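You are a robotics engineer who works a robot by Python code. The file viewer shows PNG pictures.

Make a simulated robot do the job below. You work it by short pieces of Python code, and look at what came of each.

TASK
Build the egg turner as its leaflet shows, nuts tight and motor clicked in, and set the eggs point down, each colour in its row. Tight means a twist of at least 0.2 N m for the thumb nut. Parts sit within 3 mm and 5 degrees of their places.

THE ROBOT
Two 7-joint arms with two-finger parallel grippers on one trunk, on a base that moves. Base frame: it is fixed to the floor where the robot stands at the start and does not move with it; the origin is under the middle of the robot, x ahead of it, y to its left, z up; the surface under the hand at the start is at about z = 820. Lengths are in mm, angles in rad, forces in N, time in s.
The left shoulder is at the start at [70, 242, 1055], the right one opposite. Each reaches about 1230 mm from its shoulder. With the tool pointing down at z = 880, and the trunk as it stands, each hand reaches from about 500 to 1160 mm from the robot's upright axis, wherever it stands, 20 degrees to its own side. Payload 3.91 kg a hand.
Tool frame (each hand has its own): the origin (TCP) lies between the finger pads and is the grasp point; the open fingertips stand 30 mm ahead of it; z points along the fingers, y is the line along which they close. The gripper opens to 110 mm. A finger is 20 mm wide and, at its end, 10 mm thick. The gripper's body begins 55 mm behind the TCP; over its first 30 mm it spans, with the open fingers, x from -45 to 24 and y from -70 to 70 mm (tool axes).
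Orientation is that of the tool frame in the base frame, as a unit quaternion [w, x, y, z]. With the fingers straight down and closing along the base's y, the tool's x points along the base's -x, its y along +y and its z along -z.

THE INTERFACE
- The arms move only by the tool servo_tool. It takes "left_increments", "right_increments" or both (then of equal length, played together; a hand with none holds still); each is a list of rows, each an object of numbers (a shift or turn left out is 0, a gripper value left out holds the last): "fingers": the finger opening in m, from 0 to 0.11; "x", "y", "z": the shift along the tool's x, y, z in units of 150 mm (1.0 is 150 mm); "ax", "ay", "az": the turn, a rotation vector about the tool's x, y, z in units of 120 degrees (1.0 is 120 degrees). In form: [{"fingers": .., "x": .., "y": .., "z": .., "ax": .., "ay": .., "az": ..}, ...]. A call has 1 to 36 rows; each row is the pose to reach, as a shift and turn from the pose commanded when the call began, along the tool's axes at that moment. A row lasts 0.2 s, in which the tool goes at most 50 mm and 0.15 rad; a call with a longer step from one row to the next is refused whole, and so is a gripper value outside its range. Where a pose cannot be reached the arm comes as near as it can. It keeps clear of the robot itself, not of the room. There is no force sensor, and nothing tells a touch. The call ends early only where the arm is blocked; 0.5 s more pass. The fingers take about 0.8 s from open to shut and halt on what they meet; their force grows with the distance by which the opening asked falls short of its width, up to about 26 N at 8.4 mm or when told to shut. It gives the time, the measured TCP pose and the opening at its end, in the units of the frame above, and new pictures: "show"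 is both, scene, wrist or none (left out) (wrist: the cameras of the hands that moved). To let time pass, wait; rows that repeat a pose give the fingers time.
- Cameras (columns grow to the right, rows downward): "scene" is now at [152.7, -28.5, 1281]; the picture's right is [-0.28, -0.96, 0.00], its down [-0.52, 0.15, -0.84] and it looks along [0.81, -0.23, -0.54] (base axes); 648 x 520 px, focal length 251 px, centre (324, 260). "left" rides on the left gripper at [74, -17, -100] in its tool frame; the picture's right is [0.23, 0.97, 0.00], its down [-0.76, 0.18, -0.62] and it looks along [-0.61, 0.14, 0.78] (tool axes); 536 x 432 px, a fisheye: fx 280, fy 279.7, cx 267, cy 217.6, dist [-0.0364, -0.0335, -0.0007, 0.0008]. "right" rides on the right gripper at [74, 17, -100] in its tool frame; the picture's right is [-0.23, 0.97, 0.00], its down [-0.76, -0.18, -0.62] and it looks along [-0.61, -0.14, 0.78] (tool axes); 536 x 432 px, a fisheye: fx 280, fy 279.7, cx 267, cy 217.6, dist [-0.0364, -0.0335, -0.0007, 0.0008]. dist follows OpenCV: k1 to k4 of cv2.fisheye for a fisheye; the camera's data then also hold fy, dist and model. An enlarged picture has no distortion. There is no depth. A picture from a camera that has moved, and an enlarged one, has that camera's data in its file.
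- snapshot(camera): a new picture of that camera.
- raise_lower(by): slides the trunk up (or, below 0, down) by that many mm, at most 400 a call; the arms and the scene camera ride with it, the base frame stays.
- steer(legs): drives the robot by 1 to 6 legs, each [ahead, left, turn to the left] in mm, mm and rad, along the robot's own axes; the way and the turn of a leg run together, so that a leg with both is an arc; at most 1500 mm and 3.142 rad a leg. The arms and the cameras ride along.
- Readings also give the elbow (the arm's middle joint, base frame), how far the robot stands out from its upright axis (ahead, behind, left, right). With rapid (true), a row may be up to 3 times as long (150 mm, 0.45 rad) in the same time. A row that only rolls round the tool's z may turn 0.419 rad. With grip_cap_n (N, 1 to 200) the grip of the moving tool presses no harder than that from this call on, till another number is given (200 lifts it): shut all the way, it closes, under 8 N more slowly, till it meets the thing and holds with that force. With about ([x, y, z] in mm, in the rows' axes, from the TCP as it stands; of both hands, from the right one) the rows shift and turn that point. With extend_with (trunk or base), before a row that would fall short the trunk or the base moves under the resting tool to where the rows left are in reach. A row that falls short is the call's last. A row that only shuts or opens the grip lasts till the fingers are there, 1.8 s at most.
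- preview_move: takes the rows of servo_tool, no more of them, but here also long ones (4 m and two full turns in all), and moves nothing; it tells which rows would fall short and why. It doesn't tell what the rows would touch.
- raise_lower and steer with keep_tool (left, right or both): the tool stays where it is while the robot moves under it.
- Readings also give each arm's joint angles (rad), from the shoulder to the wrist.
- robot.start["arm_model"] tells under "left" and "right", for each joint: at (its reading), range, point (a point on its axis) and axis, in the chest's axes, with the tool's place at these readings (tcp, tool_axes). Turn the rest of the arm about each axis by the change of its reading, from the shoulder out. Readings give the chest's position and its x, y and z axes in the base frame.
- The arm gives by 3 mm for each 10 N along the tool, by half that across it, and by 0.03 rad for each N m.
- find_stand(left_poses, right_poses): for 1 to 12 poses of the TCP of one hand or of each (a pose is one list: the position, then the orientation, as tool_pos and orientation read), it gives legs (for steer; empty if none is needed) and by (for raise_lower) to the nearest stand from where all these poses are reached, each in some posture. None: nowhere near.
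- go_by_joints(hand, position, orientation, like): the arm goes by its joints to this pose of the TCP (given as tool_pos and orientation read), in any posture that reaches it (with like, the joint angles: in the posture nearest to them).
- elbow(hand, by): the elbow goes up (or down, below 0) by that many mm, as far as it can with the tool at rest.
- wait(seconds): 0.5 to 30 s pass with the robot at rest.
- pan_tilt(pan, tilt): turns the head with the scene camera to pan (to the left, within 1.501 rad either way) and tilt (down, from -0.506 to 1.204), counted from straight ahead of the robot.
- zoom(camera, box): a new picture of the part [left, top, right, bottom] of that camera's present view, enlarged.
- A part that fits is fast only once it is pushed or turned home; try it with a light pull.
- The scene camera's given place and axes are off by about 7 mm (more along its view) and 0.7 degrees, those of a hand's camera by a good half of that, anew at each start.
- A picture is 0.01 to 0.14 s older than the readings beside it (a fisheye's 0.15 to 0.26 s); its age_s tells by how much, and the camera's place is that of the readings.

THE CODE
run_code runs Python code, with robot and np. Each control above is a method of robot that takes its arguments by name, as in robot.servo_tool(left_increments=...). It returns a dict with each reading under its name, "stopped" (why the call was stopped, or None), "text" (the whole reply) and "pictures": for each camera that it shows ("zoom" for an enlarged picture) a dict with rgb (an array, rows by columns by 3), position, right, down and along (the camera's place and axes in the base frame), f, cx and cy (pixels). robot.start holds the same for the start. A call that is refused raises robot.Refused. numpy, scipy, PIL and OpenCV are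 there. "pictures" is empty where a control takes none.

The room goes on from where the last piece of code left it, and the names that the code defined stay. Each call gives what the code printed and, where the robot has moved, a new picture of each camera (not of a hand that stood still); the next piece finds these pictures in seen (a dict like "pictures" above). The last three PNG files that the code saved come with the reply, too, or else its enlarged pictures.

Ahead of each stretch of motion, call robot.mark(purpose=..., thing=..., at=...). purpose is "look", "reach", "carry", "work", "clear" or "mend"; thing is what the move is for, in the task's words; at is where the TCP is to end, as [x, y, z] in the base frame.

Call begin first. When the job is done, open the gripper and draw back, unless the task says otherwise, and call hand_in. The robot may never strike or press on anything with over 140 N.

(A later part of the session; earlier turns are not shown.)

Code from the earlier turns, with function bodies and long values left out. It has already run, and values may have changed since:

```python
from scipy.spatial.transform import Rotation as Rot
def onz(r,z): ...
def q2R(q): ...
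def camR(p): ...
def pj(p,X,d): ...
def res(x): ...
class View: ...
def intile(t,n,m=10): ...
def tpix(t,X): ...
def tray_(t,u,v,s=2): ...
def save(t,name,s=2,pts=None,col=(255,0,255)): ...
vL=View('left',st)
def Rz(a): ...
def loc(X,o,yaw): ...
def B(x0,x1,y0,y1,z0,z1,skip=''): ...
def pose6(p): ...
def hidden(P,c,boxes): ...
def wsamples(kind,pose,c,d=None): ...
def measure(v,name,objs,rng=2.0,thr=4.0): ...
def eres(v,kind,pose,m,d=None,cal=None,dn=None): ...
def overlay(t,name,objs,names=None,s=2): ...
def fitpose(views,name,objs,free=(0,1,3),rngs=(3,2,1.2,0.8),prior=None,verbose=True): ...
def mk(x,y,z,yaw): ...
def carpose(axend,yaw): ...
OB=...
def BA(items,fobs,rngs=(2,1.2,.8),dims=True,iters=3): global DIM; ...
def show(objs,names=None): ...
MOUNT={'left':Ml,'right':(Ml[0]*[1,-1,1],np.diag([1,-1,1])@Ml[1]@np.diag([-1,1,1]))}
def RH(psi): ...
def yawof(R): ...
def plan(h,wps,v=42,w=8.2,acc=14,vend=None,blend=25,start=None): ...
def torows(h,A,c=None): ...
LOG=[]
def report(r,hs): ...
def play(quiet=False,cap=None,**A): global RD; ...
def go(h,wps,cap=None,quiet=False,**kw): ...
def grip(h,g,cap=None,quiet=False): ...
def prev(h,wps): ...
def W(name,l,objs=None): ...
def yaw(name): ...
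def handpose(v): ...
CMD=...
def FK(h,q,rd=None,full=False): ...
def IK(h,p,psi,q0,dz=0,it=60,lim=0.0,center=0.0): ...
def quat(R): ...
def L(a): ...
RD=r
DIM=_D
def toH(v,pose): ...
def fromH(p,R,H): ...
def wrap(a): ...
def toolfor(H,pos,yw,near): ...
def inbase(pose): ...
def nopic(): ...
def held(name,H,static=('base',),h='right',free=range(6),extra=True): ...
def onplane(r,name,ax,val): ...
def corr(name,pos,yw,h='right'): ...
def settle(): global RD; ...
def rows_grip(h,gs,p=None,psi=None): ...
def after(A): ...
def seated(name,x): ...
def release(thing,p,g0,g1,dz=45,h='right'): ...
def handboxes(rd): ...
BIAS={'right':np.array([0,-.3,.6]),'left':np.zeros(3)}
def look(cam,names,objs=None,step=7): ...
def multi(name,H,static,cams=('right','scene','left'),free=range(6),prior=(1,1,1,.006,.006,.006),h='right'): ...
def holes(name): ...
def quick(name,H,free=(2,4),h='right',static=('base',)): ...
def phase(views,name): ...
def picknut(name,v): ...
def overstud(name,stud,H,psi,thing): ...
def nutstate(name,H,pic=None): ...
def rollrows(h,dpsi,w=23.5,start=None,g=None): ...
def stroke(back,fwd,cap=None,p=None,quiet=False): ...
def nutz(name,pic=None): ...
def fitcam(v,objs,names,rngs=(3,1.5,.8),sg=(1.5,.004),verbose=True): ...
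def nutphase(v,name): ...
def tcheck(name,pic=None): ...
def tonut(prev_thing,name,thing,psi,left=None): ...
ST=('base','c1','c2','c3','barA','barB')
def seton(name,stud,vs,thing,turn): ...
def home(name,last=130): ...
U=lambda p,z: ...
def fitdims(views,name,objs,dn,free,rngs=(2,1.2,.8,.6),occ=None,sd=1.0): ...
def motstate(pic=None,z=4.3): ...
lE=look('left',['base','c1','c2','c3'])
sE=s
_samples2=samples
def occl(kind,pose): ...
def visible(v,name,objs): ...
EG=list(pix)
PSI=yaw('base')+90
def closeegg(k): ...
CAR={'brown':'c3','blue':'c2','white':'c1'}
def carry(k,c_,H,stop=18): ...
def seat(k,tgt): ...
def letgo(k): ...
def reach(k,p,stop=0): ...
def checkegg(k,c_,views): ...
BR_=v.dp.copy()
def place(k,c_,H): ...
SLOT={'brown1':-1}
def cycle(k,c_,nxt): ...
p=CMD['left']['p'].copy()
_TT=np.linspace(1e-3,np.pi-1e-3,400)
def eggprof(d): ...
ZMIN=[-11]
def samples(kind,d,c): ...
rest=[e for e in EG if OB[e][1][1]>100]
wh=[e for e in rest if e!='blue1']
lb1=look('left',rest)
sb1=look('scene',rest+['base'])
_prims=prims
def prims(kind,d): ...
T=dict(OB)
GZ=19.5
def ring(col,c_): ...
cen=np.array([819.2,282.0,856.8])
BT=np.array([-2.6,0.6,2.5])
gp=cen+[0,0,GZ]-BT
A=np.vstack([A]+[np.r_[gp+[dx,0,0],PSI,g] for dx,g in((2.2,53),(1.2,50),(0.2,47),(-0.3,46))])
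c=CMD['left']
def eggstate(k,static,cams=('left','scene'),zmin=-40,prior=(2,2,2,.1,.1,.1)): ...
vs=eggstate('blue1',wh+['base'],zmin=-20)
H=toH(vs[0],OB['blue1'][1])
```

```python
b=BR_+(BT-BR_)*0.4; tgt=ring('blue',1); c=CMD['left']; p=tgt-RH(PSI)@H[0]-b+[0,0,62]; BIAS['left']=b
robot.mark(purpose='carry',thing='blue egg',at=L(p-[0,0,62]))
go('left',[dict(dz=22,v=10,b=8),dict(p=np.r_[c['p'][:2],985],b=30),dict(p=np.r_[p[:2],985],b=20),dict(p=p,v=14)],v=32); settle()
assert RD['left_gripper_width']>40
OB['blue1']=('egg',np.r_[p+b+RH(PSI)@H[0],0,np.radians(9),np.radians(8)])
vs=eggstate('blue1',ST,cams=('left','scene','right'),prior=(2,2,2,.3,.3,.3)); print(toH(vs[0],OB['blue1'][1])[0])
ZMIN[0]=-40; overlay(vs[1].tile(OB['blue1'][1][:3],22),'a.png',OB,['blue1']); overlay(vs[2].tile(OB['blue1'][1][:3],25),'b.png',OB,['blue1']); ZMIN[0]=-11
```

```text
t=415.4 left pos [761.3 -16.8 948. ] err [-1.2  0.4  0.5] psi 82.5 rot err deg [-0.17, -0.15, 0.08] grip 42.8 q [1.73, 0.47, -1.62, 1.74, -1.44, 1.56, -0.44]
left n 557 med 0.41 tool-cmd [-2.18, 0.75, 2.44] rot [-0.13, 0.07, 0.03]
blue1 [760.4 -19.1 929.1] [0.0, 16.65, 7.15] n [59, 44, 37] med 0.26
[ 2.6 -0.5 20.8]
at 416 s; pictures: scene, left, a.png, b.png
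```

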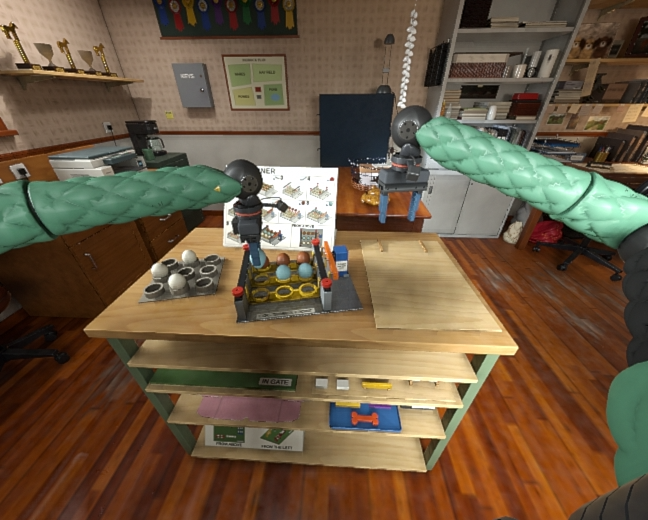

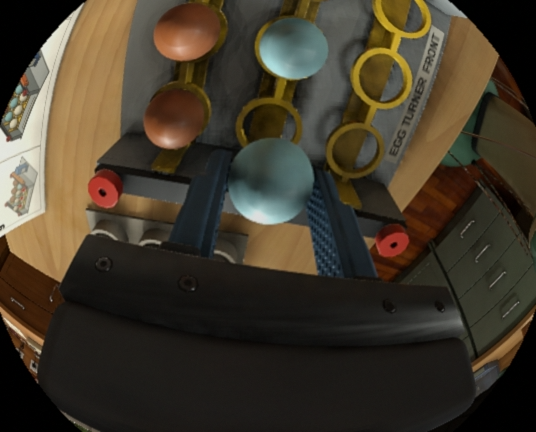

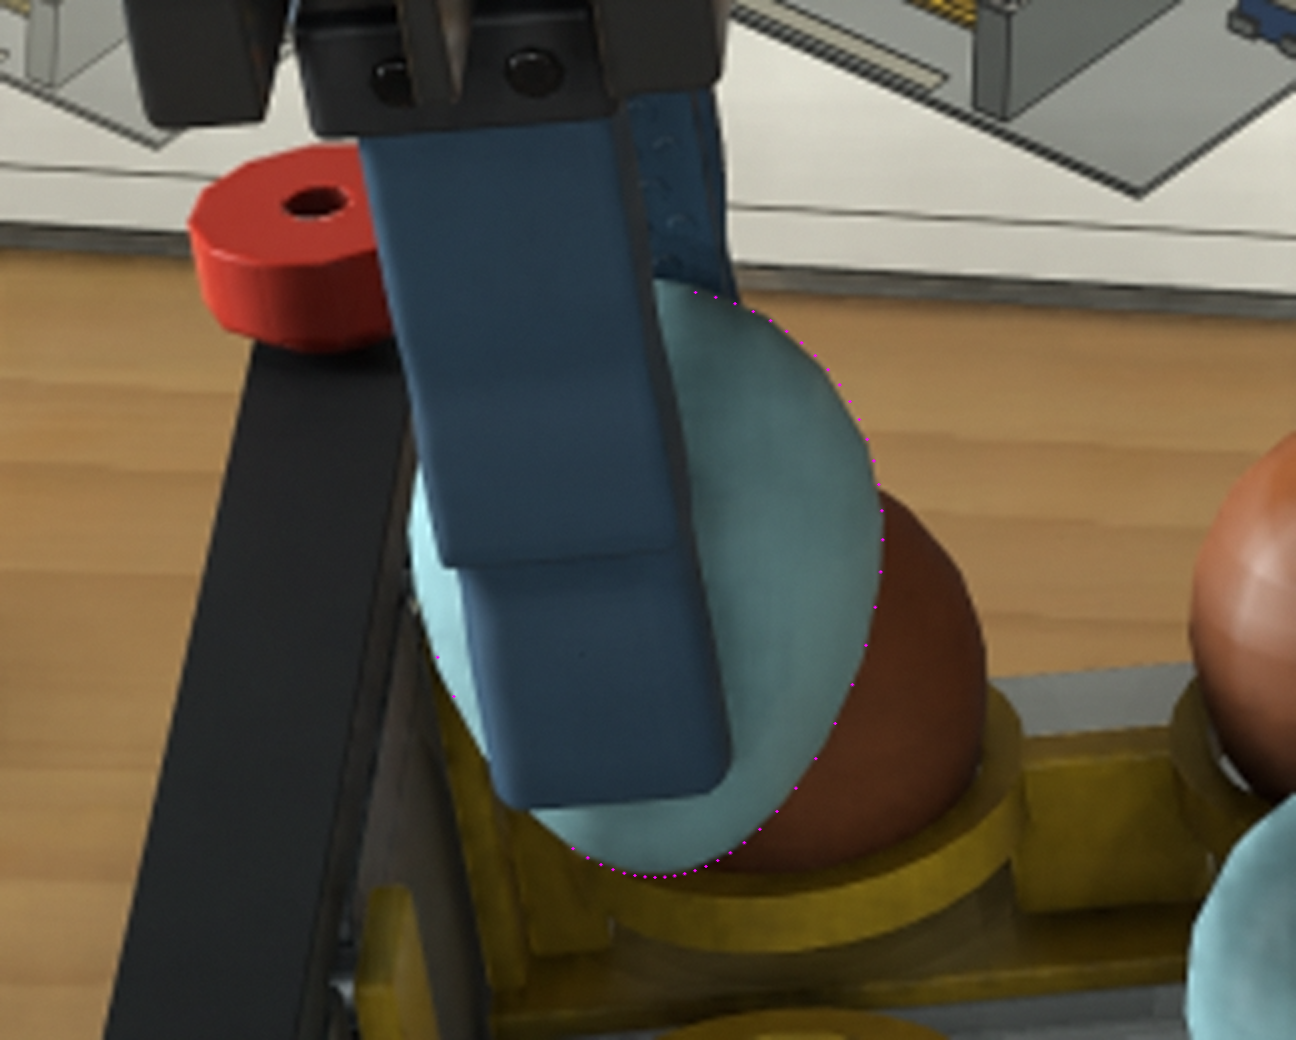

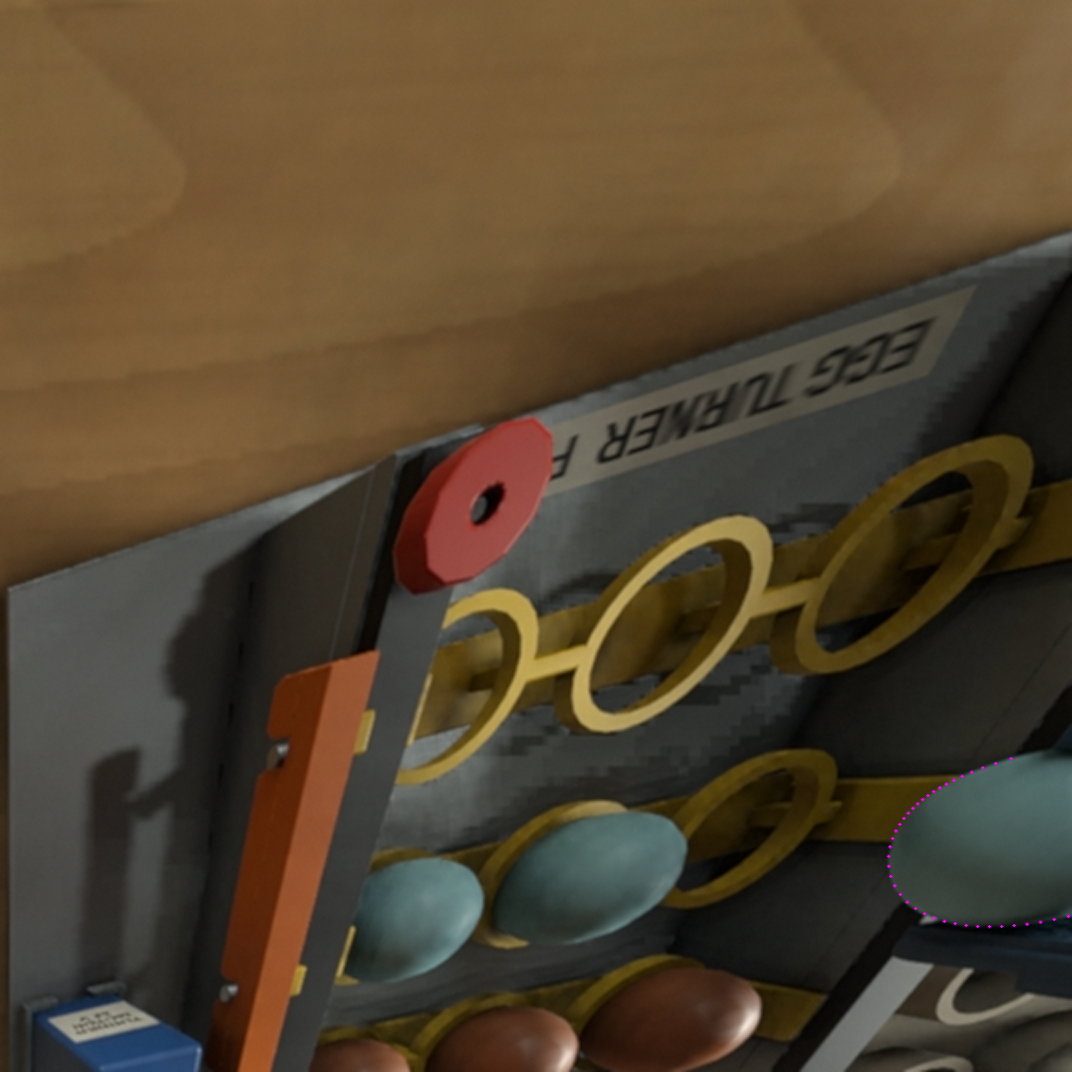

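```python
RV=lambda t:Rot.from_rotvec(t).as_matrix()
def axis(pose): return pose6(pose)[1][:,2]
def lean(a): 
    b=Rz(OB['base'][1][3]).T@a; return np.degrees(np.arctan2(b[:2],b[2])).round(1).tolist()
RB=Rz(OB['base'][1][3])
def tiltv(back,left): return RB@np.radians([-left,back,0])
def eggpts(a):
    r,z,_=eggprof(DIM); th=np.linspace(0,2*np.pi,48,endpoint=False); P=np.stack([np.outer(r[::3],np.cos(th)),np.outer(r[::3],np.sin(th)),np.tile(z[::3,None],(1,48))],-1).reshape(-1,3)
    k=np.cross([0,0,1.],a); n=np.linalg.norm(k); return P@RV(k/(n+1e-12)*np.arcsin(min(n,1))).T
r_,z_,_=eggprof(DIM); FLOOR=35.5+z_.min(); print('tip below widest',z_.min(),'floor',FLOOR)
def seatpos(a,col,c_):
    P=eggpts(a); h=FLOOR-P[:,2].min(); Q=P[(P[:,2]+h>16.7)&(P[:,2]+h<23.6)][:,:2]
    from scipy.optimize import minimize
    s=minimize(lambda x:np.linalg.norm(Q+x,axis=1).max(),np.zeros(2)+.5,method='Nelder-Mead'); o=W(CAR[col],[-c_*64.1,0,0]); return o+np.r_[s.x,h],20.1-s.fun
def fingergap(tp,R,w,col,c_):
    o=W(CAR[col],[-c_*64.1,0,23.6]); G=np.array([[x,s*(w/2+y),30.07] for s in(-1,1) for x in np.linspace(-10,10,11) for y in np.linspace(0,10,11)])@R.T+tp-o
    m=np.hypot(G[:,0],G[:,1])<25; return G[m,2].min() if m.any() else 99
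tp,tR=handpose(vs[0]); Hb=toH(vs[0],OB['blue1'][1]); print('lean now (back,left)',lean(axis(OB['blue1'][1])))
for bk,lf in((0,0),(0,4),(-2,4),(-3,4),(-4,4),(-4,0),(-6,0)):
    R=RV(tiltv(bk,lf))@tR; a=(R@Hb[1])[:,2]; E,cl=seatpos(a,'blue',1); print(bk,lf,'egg lean',lean(a),'ring gap',round(cl,2),'E',(E-ring('blue',1)).round(1),'finger gap',round(fingergap(E-R@Hb[0],R,42.8,'blue',1),1))
```

```text
tip below widest -33.50276195117242 floor 1.9972380488275832
lean now (back,left) [17.4, -5.2]
0 0 egg lean [17.4, -5.2] ring gap -0.04 E [ 1.5 -0.7 -1.5] finger gap 1.5
0 4 egg lean [17.4, -1.2] ring gap -0.01 E [ 1.5 -0.5 -1.4] finger gap 0.7
-2 4 egg lean [15.4, -1.1] ring gap 0.21 E [ 1.4 -0.5 -1.1] finger gap 0.1
-3 4 egg lean [14.4, -1.1] ring gap 0.22 E [ 1.3 -0.3 -1. ] finger gap -0.2
-4 4 egg lean [13.4, -1.1] ring gap 0.3 E [ 1.2 -0.4 -0.9] finger gap -0.5
-4 0 egg lean [13.4, -5.1] ring gap 0.21 E [ 1.1 -0.8 -1. ] finger gap 0.2
-6 0 egg lean [11.4, -5.0] ring gap 0.41 E [ 1.  -0.8 -0.9] finger gap -0.6
at 416 s; pictures: none, as the robot has not moved
```

```python
a=axis(OB['blue1'][1]); E,cl=seatpos(a,'blue',1); c=CMD['left']; p=c['p']+E-OB['blue1'][1][:3]+[0,0,0.3]
go('left',[dict(p=p+[2.5,-1,34],v=10,b=4),dict(p=p+[2,-.8,12],v=7,b=3),dict(p=p,v=3)]); settle()
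pose=OB['blue1'][1].copy(); pose[:3]=E; OB['blue1']=('egg',pose)
v=look('left',['blue1']+list(ST),step=6); fitcam(v,OB,ST,sg=(2,.004)); tp,tR=handpose(v); print('egg by grip - seat',(tp+tR@Hb[0]-E).round(2),'finger gap',fingergap(tp,tR,42.8,'blue',1).round(1))
assert np.linalg.norm(tp+tR@Hb[0]-E)<1.6
robot.mark(purpose='mend',thing='blue egg',at=L(p+[0,0,3]))
play(left=rows_grip('left',[46,50,52]),quiet=True); settle()
vs=eggstate('blue1',ST,cams=('left','scene','right'),zmin=-11,prior=(1,1,.5,.05,.05,.05)); print(lean(axis(OB['blue1'][1])),(OB['blue1'][1][:3]-ring('blue',1)).round(2))
overlay(vs[0].box([205,100,335,230]),'a.png',OB,['blue1'],s=1)
```

```text
t=418.5 left pos [762.  -17.5 886.9] err [-2.   1.1  1.5] psi 82.5 rot err deg [-0.17, -0.15, 0.08] grip 42.8 q [1.66, 0.46, -1.65, 1.74, -1.5, 1.51, -0.43]
left n 358 med 0.43 tool-cmd [-2.53, 0.25, 3.25] rot [-0.11, -0.01, 0.01]
egg by grip - seat [-0.3 -0.5  1.1] finger gap 2.6
left n 336 med 0.38 tool-cmd [-2.15, 0.37, 2.58] rot [0.11, 0.15, -0.02]
blue1 [763.1 -20.  867.7] [0.0, 20.76, 6.38] n [60, 18, 42] med 0.34
[21.4, -3.9] [ 2.6 -0.2 -0.5]
at 422 s; pictures: scene, left, a.png
```

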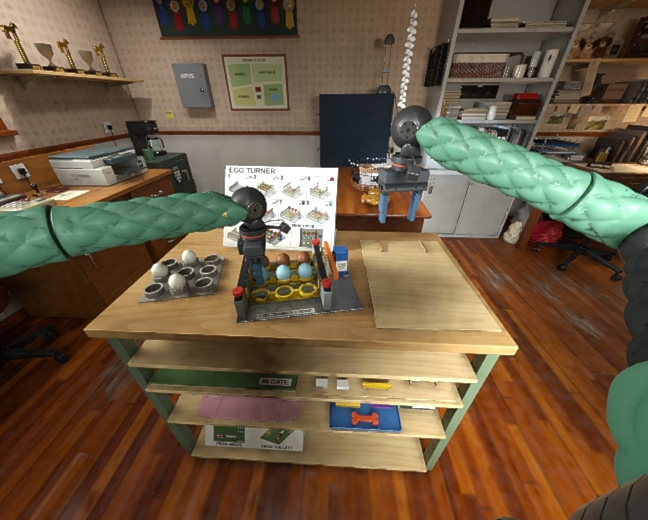

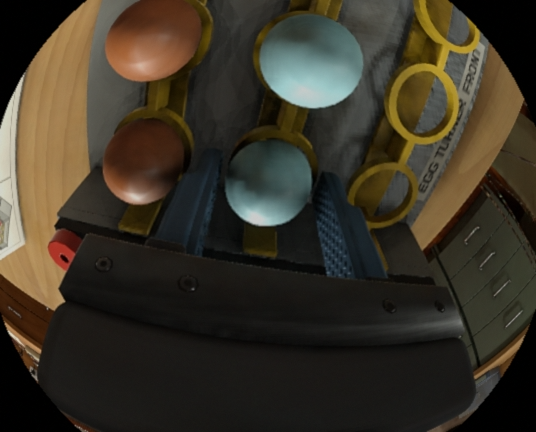

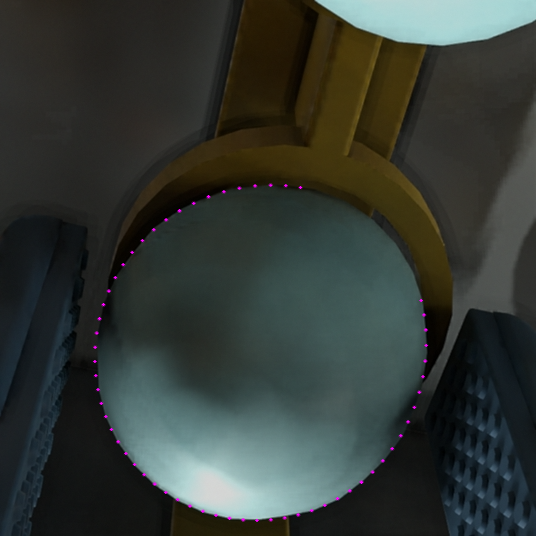

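```python
TILT=np.zeros(3)
def playT(seq,cap=None):
    """left hand, rows of (position, tilt vector, opening)"""
    global RD,TILT
    c=CMD['left']; R=RV(TILT)@RH(c['psi']); rows=[]
    for p,t,g in seq:
        d=R.T@(p-c['p'])/150; rv=Rot.from_matrix(R.T@RV(t)@RH(c['psi'])).as_rotvec()/np.radians(120)
        rows.append({k:float(x) for k,x in zip(('x','y','z','ax','ay','az','fingers'),(*d,*rv,g/1000))})
    RD=robot.servo_tool(left_increments=rows,**({'grip_cap_n':cap} if cap else {})); CMD['left']=dict(p=np.array(seq[-1][0]),psi=c['psi'],g=seq[-1][2]); TILT=np.array(seq[-1][1]); LOG.append((RD,{h:dict(CMD[h]) for h in CMD}))
    print('t',RD['time'],'err',np.array(RD['left_tool_pos'])-CMD['left']['p'],'grip',RD['left_gripper_width'],RD['stopped']); assert not RD['stopped']
def ease(n): t=np.arange(1,n+1)/n; return t*t*(3-2*t)
def moveT(p,t,n,g=None,piv=np.zeros(3)):
    c=CMD['left']; R0_=RV(TILT)@RH(c['psi']); a=c['p']+R0_@piv; b=p+RV(t)@RH(c['psi'])@piv
    return [(a+(b-a)*s-RV(TILT+(t-TILT)*s)@RH(c['psi'])@piv,TILT+(t-TILT)*s,c['g'] if g is None else g) for s in ease(n)]
def look(cam,names,objs=None,step=7):
    objs=objs or OB; v=View(cam,RD); pts=[]
    if cam!='scene':
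        c=CMD[cam]; R=(RV(TILT) if cam=='left' else np.eye(3))@RH(c['psi']); v.given=(v.p0,v.R0)
        if np.linalg.norm(c['p']+R@MOUNT[cam][0]-v.p0)<9: v.p0=c['p']+BIAS[cam]+R@MOUNT[cam][0]; v.R0=R@MOUNT[cam][1]
    for k in names:
        P,T,K=visible(v,k,objs); pts+=list(P[K][::step])
    v.cover(pts); return v
b=vs[0].dp.copy(); BIAS['left']=b; E=OB['blue1'][1][:3].copy()
for bk,d in((8,6),(9,6),(10,6),(11,6),(9,7)):
    R=RV(tiltv(bk,-2))@RH(PSI); R2=RV(tiltv(bk-19,2))@RH(PSI); h=np.array([0,-.3,30.07-d]); print(bk,d,'gap at regrip',fingergap(E-R@h,R,43,'blue',1).round(1),'at placing',fingergap(ring('blue',1)-R2@h,R2,43,'blue',1).round(1))
t1_=tiltv(9.5,-2); h=np.array([0,-.3,24.0]); R=RV(t1_)@RH(PSI); assert fingergap(E-R@h,R,43,'blue',1)>0.2
playT(moveT(E-R@h-b,t1_,6,g=51,piv=h)); playT([(CMD['left']['p'],TILT,0)],cap=11)
t2_=tiltv(-9.5,2); R2=RV(t2_)@RH(PSI); E2=ring('blue',1)+[0,0,6]
playT(moveT(E2-R2@h-b,t2_,9,piv=h)); settle()
OB['blue1']=('egg',np.r_[E2,0,0,0]); vs=eggstate('blue1',ST,cams=('left','scene','right'),zmin=-15,prior=(1,1,1,.1,.1,.1)); print(lean(axis(OB['blue1'][1])),toH(vs[0],OB['blue1'][1])[0],RD['left_gripper_width'])
overlay(vs[1].tile(OB['blue1'][1][:3],22),'a.png',OB,['blue1'],s=1)
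```

```text
8 6 gap at regrip 2.4 at placing 1.2
9 6 gap at regrip 2.0 at placing 1.7
10 6 gap at regrip 1.6 at placing 2.1
11 6 gap at regrip 1.2 at placing 2.5
9 7 gap at regrip 1.0 at placing 0.6
t 423.0 err [-0.5 -0.   0.9] grip 51.9 None
t 424.1 err [-2.8  0.9  1. ] grip 41.9 None
t 426.2 err [-1.5  1.3  0.4] grip 41.9 None
left n 426 med 0.41 tool-cmd [-2.11, 0.74, 2.17] rot [-3.13, -8.86, -0.02]
blue1 [760.4 -19.2 874.2] [0.0, 3.07, -0.93] n [59, 14, 33] med 0.33
[2.9, 1.3] [-0.2 -0.3 23.5] 41.9
at 427 s; pictures: scene, left, a.png
```

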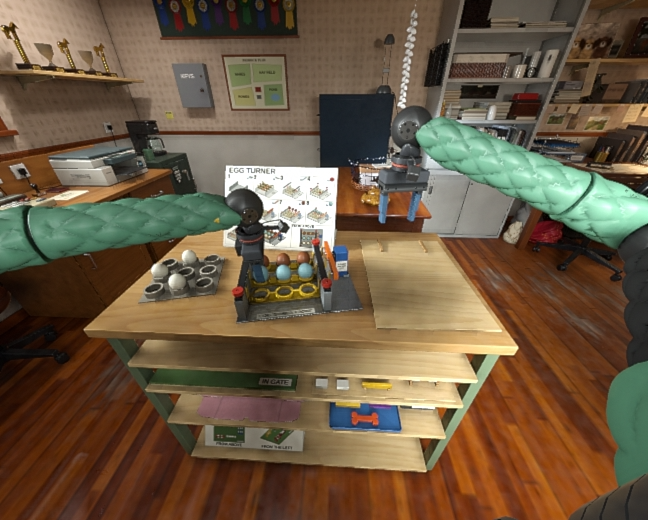

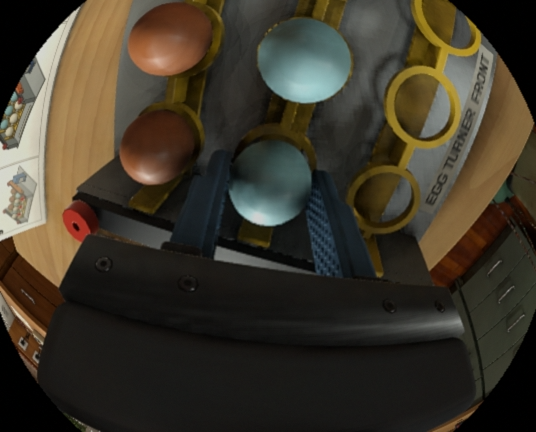

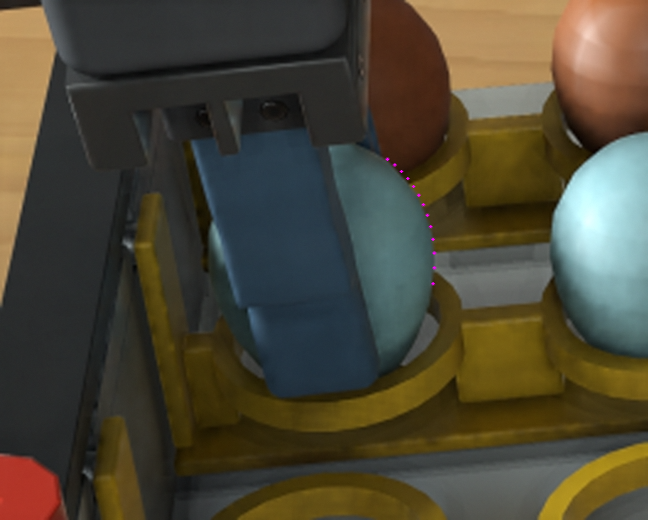

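```python
for zm in(-20,-40):
    for st0 in((0,0),(5,0),(-3,0)):
        T=dict(OB); T['blue1']=('egg',np.r_[OB['blue1'][1][:3],0,np.radians(st0[0]),0]); ZMIN[0]=zm; fitpose(vs,'blue1',T,free=(0,1,2,4,5),rngs=(1.5,1,.6,.5),prior=(1,1,1,.2,.2,.2),verbose=False); print(zm,st0,lean(axis(T['blue1'][1])),T['blue1'][1][:3])
ZMIN[0]=-40; overlay(vs[0].box([215,115,325,225]),'a.png',T,['blue1']); overlay(vs[2].tile(OB['blue1'][1][:3]+[0,0,-8],14),'b.png',T,['blue1']); ZMIN[0]=-11
```

```text
-20 (0, 0) [2.8, 1.8] [760.4 -19.1 874. ]
-20 (5, 0) [3.0, 1.8] [760.4 -19.1 874. ]
-20 (-3, 0) [2.5, 1.8] [760.4 -19.1 874. ]
-40 (0, 0) [1.6, 1.2] [760.4 -19.1 874.1]
-40 (5, 0) [1.7, 1.3] [760.3 -19.1 874.1]
-40 (-3, 0) [1.6, 1.2] [760.4 -19.1 874.1]
at 427 s; pictures: a.png, b.png
```

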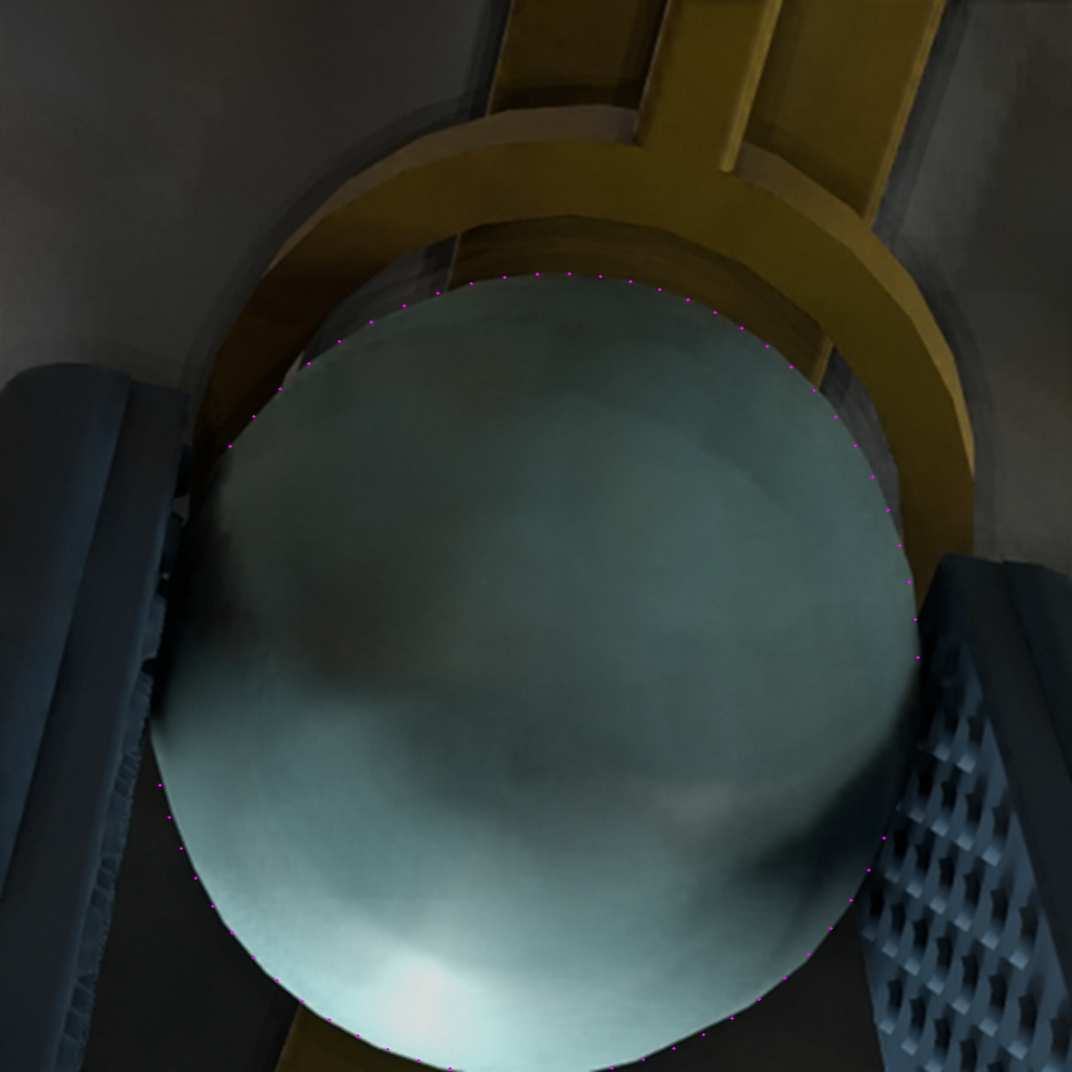

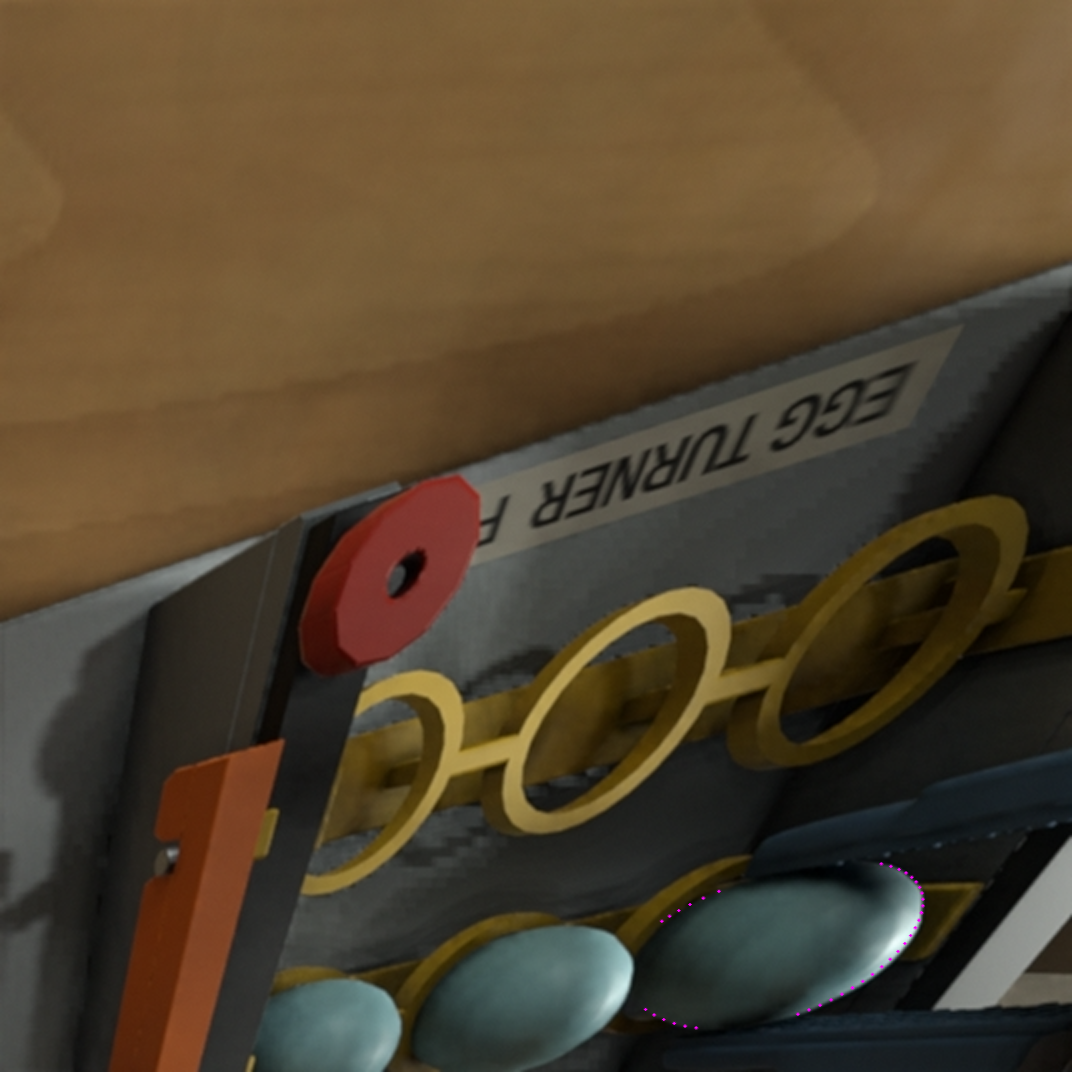

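```python
tp,tR=handpose(vs[0]); Hb=toH(vs[0],T['blue1'][1]); b=vs[0].dp.copy(); BIAS['left']=b
t3_=Rot.from_matrix(RV(tiltv(-1.8,-1.1))@RV(TILT)).as_rotvec(); R3=RV(t3_)@RH(PSI); Ef=ring('blue',1)+[0,0,-0.3]
print('finger gap',fingergap(Ef-R3@Hb[0],R3,42,'blue',1).round(1))
robot.mark(purpose='carry',thing='blue egg',at=L(Ef-R3@Hb[0]-b))
playT(moveT(Ef-R3@Hb[0]-b,t3_,6,piv=Hb[0])); settle()
v=look('left',['blue1']+list(ST),step=6); fitcam(v,OB,ST,sg=(2,.004)); tp,tR=handpose(v); e=tp+tR@Hb[0]-Ef; print('egg by grip - seat',e.round(2)); assert np.linalg.norm(e)<1.5
p=CMD['left']['p'].copy(); robot.mark(purpose='clear',thing='blue egg',at=L(p+[0,0,45]))
up_=-R3[:,2]; playT([(p,TILT,g) for g in(46,50,53)]+moveT(p+up_*20+[0,0,22],np.zeros(3),7,g=54)); settle()
SLOT['blue1']=1; PL=list(SLOT)
for k in PL: OB[k]=('egg',np.r_[ring(k[:-1],SLOT[k]),0,0,0])
V3=[]
for cam in('left','scene','right'):
    v=look(cam,PL+list(ST),step=5); fitcam(v,OB,ST,sg=(2,.004),verbose=cam=='left'); V3.append(v)
def leans(V,names):
    ZMIN[0]=-40
    for k in names:
        fitpose(V,k,OB,free=(0,1,2),rngs=(2,1),verbose=False); T=dict(OB); fitpose(V,k,T,free=(0,1,2,4,5),rngs=(1,.6,.5),prior=(1,1,1,.2,.2,.2),verbose=False)
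        print(k,'from ring',(RB.T@(T[k][1][:3]-ring(k[:-1],SLOT[k]))).round(1).tolist(),'lean',lean(axis(T[k][1])))
    ZMIN[0]=-11
leans(V3,PL); save(V3[1].tile(W('base',[20,30,50]),36),'a.png')
```

```text
finger gap 0.4
t 427.9 err [-2.3  1.2  1.4] grip 41.9 None
left n 372 med 0.42 tool-cmd [-2.86, 0.57, 2.89] rot [-2.49, -10.77, -0.24]
egg by grip - seat [-0.9 -0.2  0.7]
t 431.2 err [-0.9  0.7  2.7] grip 53.9 None
left n 552 med 0.45 tool-cmd [-2.09, 0.15, 2.65] rot [0.12, 0.09, -0.08]
brown1 from ring [-0.5, 0.1, -0.3] lean [-1.0, 1.1]
brown2 from ring [0.1, -0.4, -0.1] lean [0.2, 0.1]
brown3 from ring [-0.2, -0.2, -0.2] lean [-0.5, 0.2]
blue2 from ring [0.0, -0.2, -0.2] lean [4.4, -1.1]
blue3 from ring [0.3, -0.3, 0.2] lean [-0.9, 0.3]
blue1 from ring [-1.1, -0.3, 0.2] lean [1.2, -0.5]
at 432 s; pictures: scene, left, a.png
```

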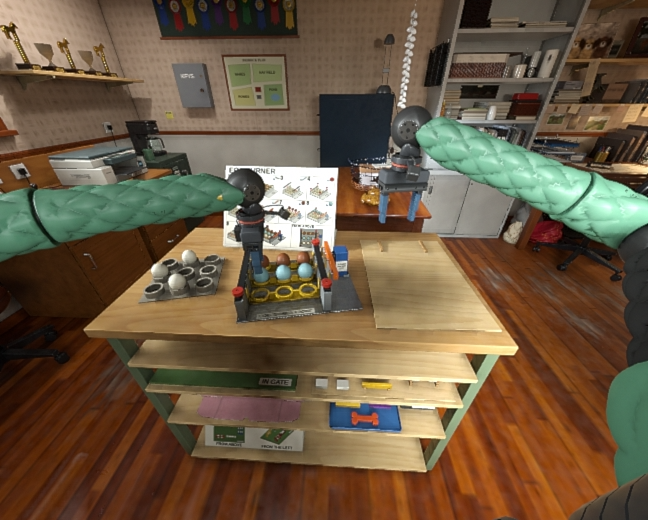

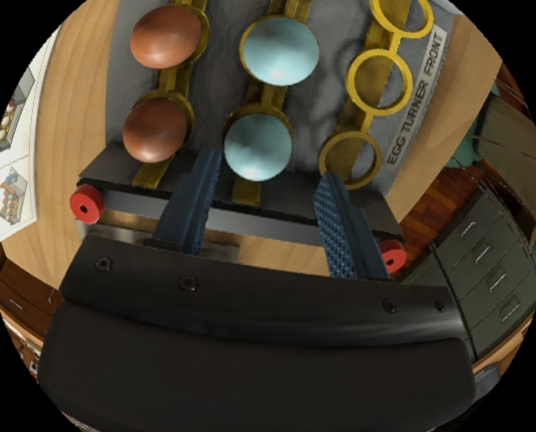

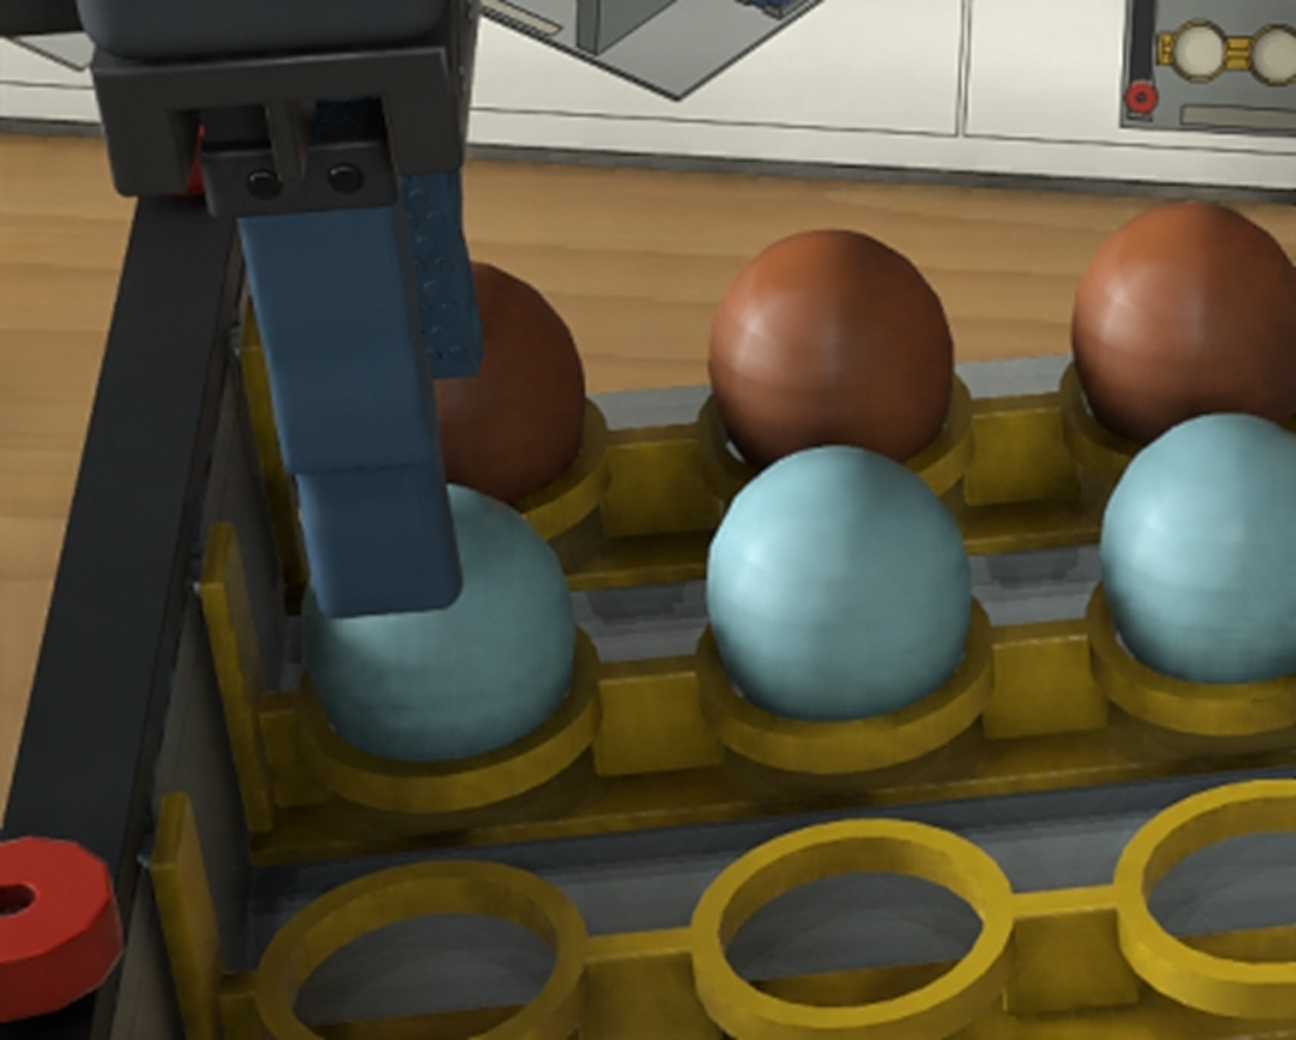

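```python
GZ=20.0; BT=np.array([-2.6,0.7,2.5]); BR_=np.array([-1.9,0.4,2.7])
def closeegg(k):
    c=CMD['left']; play(left=np.array([np.r_[c['p'],c['psi'],0]]),cap=11)
    assert 38<RD['left_gripper_width']<44
    rest=[e for e in EG if e!=k and OB[e][1][1]>100]; T=dict(OB); T['cup']=('cup',np.r_[OB[k][1][:2],823.6,0,0,0])
    v=look('left',[k]+rest+['base']); fitcam(v,T,rest+['cup']+list(ST),sg=(1,.003)); fitpose([v],k,T,free=(0,1,2),rngs=(2,1,.6),verbose=False)
    H=toH(v,T[k][1]); print(k,'moved',(T[k][1][:3]-OB[k][1][:3]).round(2).tolist(),'in hand',H[0].round(2).tolist()); OB[k]=T[k]; return H,v
def between(k):
    rest=[e for e in EG if OB[e][1][1]>100]; v=look('left',rest+['base']); fitcam(v,OB,rest+list(ST),sg=(2,.004),verbose=False); tp,tR=handpose(v); e=tR.T@(OB[k][1][:3]-tp); print(k,'between fingers',e.round(1).tolist()); assert abs(e[1]+.3)<1.5 and abs(e[0])<2
reach('white1',CMD['left']['p']); between('white1')
H,v=closeegg('white1'); place('white1',-1,H); SLOT['white1']=-1; p=letgo('white1'); settle()
V4=[]
for cam in('left','scene','right'):
    v=look(cam,['white1','blue2','blue3','brown1']+list(ST),step=5); fitcam(v,OB,ST,sg=(2,.004),verbose=cam=='left'); V4.append(v)
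leans(V4,['white1','blue2','brown1']); nopic()
```

```text
white1 between fingers [1.0, 0.2, 21.4]
t=436.2 left pos [812.1 214.  875.5] err [-3.1  0.1  1.2] psi 82.5 rot err deg [0.25, 0.06, -0.17] grip 42.0 q [1.65, 0.78, -1.67, 1.73, -1.53, 1.52, -0.76]
left n 53 med 0.62 tool-cmd [-2.61, 0.43, 2.34] rot [-0.01, -0.0, -0.06]
white1 moved [0.13, -1.29, -0.27] in hand [0.98, -0.28, 20.11]
white1 seated, off by [0.0, 0.5, 0.46] grip 42.0
left n 495 med 0.53 tool-cmd [-2.19, 0.86, 2.27] rot [0.01, 0.32, -0.18]
white1 from ring [0.1, -0.1, -0.0] lean [0.7, -0.1]
blue2 from ring [-0.1, -0.3, -0.3] lean [0.4, 0.1]
brown1 from ring [-0.7, 0.0, -0.0] lean [-2.6, -1.8]
at 444 s; pictures: scene, left, n.png
```

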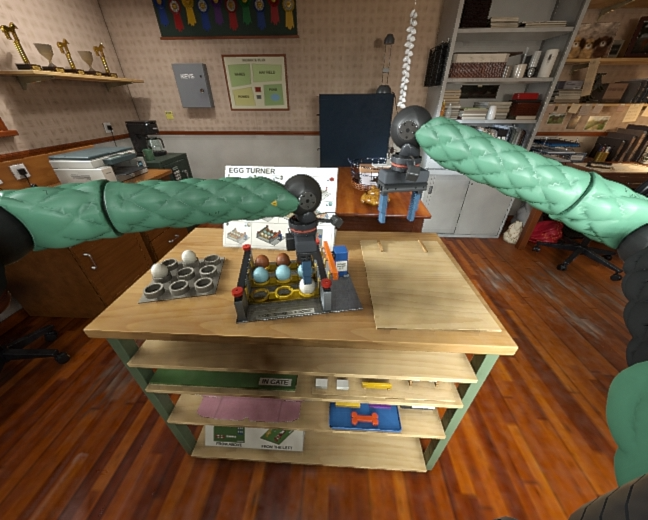

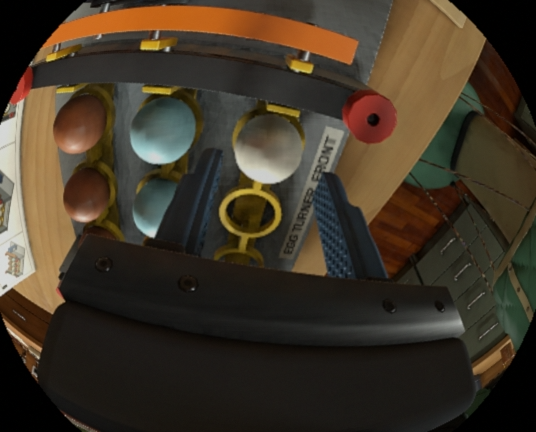

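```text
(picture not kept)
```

```python
reach('white2',p); between('white2')
H,v=closeegg('white2'); assert abs(H[0][0])<2.5 and abs(H[0][1])<1.5
place('white2',0,H); SLOT['white2']=0; p=letgo('white2')
reach('white3',p); between('white3')
s=look('scene',['white2','base','c1']); fitcam(s,OB,ST,verbose=False); r_=look('right',['white2','base','c1','c2']); fitcam(r_,OB,ST,verbose=False); leans([s,r_],['white2'])
save(s.box([226,225,370,341]),'a.png',1)
```

```text
white2 between fingers [-0.5, -0.0, 20.2]
t=450.1 left pos [889.2 276.3 875.3] err [-0.3  1.7  1. ] psi 82.5 rot err deg [0.23, -0.26, 0.08] grip 42.3 q [1.65, 0.76, -1.67, 1.51, -1.52, 1.52, -0.95]
left n 81 med 0.32 tool-cmd [-1.45, 0.18, 2.79] rot [0.03, -0.02, -0.21]
white2 moved [1.42, -0.43, -0.22] in hand [-0.11, -0.25, 20.52]
white2 seated, off by [0.0, 0.28, 0.85] grip 42.3
white3 between fingers [0.1, 0.3, 21.5]
white2 from ring [0.8, 0.2, 0.2] lean [1.1, -0.4]
at 462 s; pictures: scene, left, a.png
```

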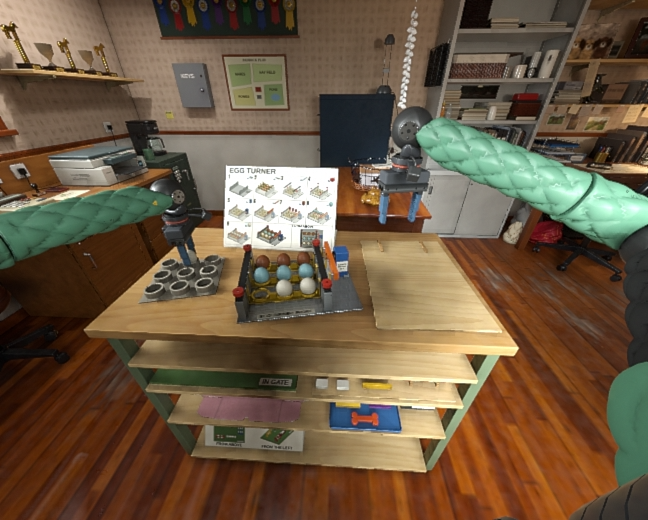

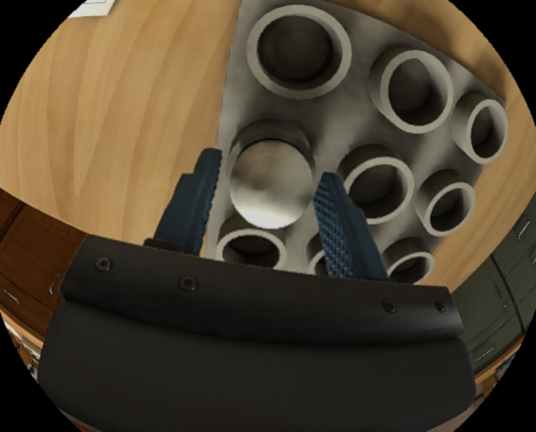

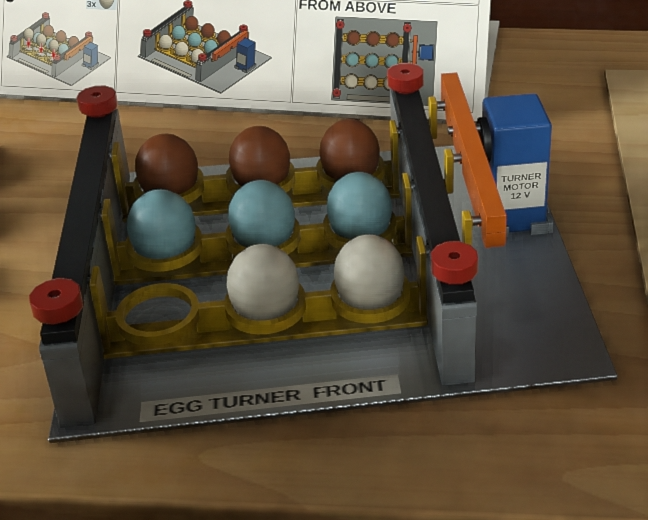

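```python
H,v=closeegg('white3'); assert abs(H[0][0])<2.5 and abs(H[0][1])<1.5
place('white3',1,H); SLOT['white3']=1
p=CMD['left']['p'].copy(); end=np.array([620,70,1085.]); robot.mark(purpose='clear',thing='white egg',at=L(end))
A=rows_grip('left',[46,50,53]); A=np.vstack([A,plan('left',[dict(dz=75,v=18,b=20),dict(p=end,psi=0,g=110)],start=after(A))]); play(left=A); settle()
ALL=list(SLOT)+list(ST)+['motor','link','nut1','nut2','nut3','nut4']; VF=[]
for cam in('left','scene','right'):
    v=look(cam,ALL,step=5); fitcam(v,OB,ST,rngs=(5,3,1.5,.8),sg=(3,.004)); VF.append(v)
leans(VF,list(SLOT))
T=dict(OB)
for k in('c1','c2','c3','barA','barB','motor','link'): fitpose(VF,k,T,free=range(6),rngs=(2,1,.6),prior=(2,2,2,.03,.03,.03),verbose=False); print(k,inbase(T[k][1]))
for k in('nut1','nut2','nut3','nut4'): fitpose(VF,k,T,free=(0,1,2),rngs=(2,1,.6),verbose=False); print(k,inbase(T[k][1])[0])
save(VF[1].box([222,205,374,327]),'a.png'); save(VF[0].box([60,30,290,250]),'b.png')
```

```text
t=462.7 left pos [948.3 201.  875.4] err [-1.7  0.8  0.8] psi 82.5 rot err deg [0.17, 0.15, 0.15] grip 42.4 q [1.63, 0.58, -1.66, 1.31, -1.51, 1.52, -0.97]
left n 11 med 0.24 tool-cmd [-2.4, 0.74, 2.59] rot [-0.01, -0.01, -0.01]
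white3 moved [0.52, 0.11, -0.29] in hand [-0.12, -0.31, 20.39]
white3 seated, off by [0.0, 0.05, 0.13] grip 0.2
Traceback (most recent call last):
  File "code93", line 3, in <module>
    place('white3',1,H); SLOT['white3']=1
    ~~~~~^^^^^^^^^^^^^^
  File "code79", line 7, in place
    print(k,'seated, off by',e.round(2).tolist(),'grip',RD['left_gripper_width']); assert abs(e[2])<2.5 and 38<RD['left_gripper_width']<44
                                                                                          ^^^^^^^^^^^^^^^^^^^^^^^^^^^^^^^^^^^^^^^^^^^^^^^^
AssertionError
at 467 s; pictures: scene, left, 2314_zoom.png, 2315_zoom.png, 2316_zoom.png
```

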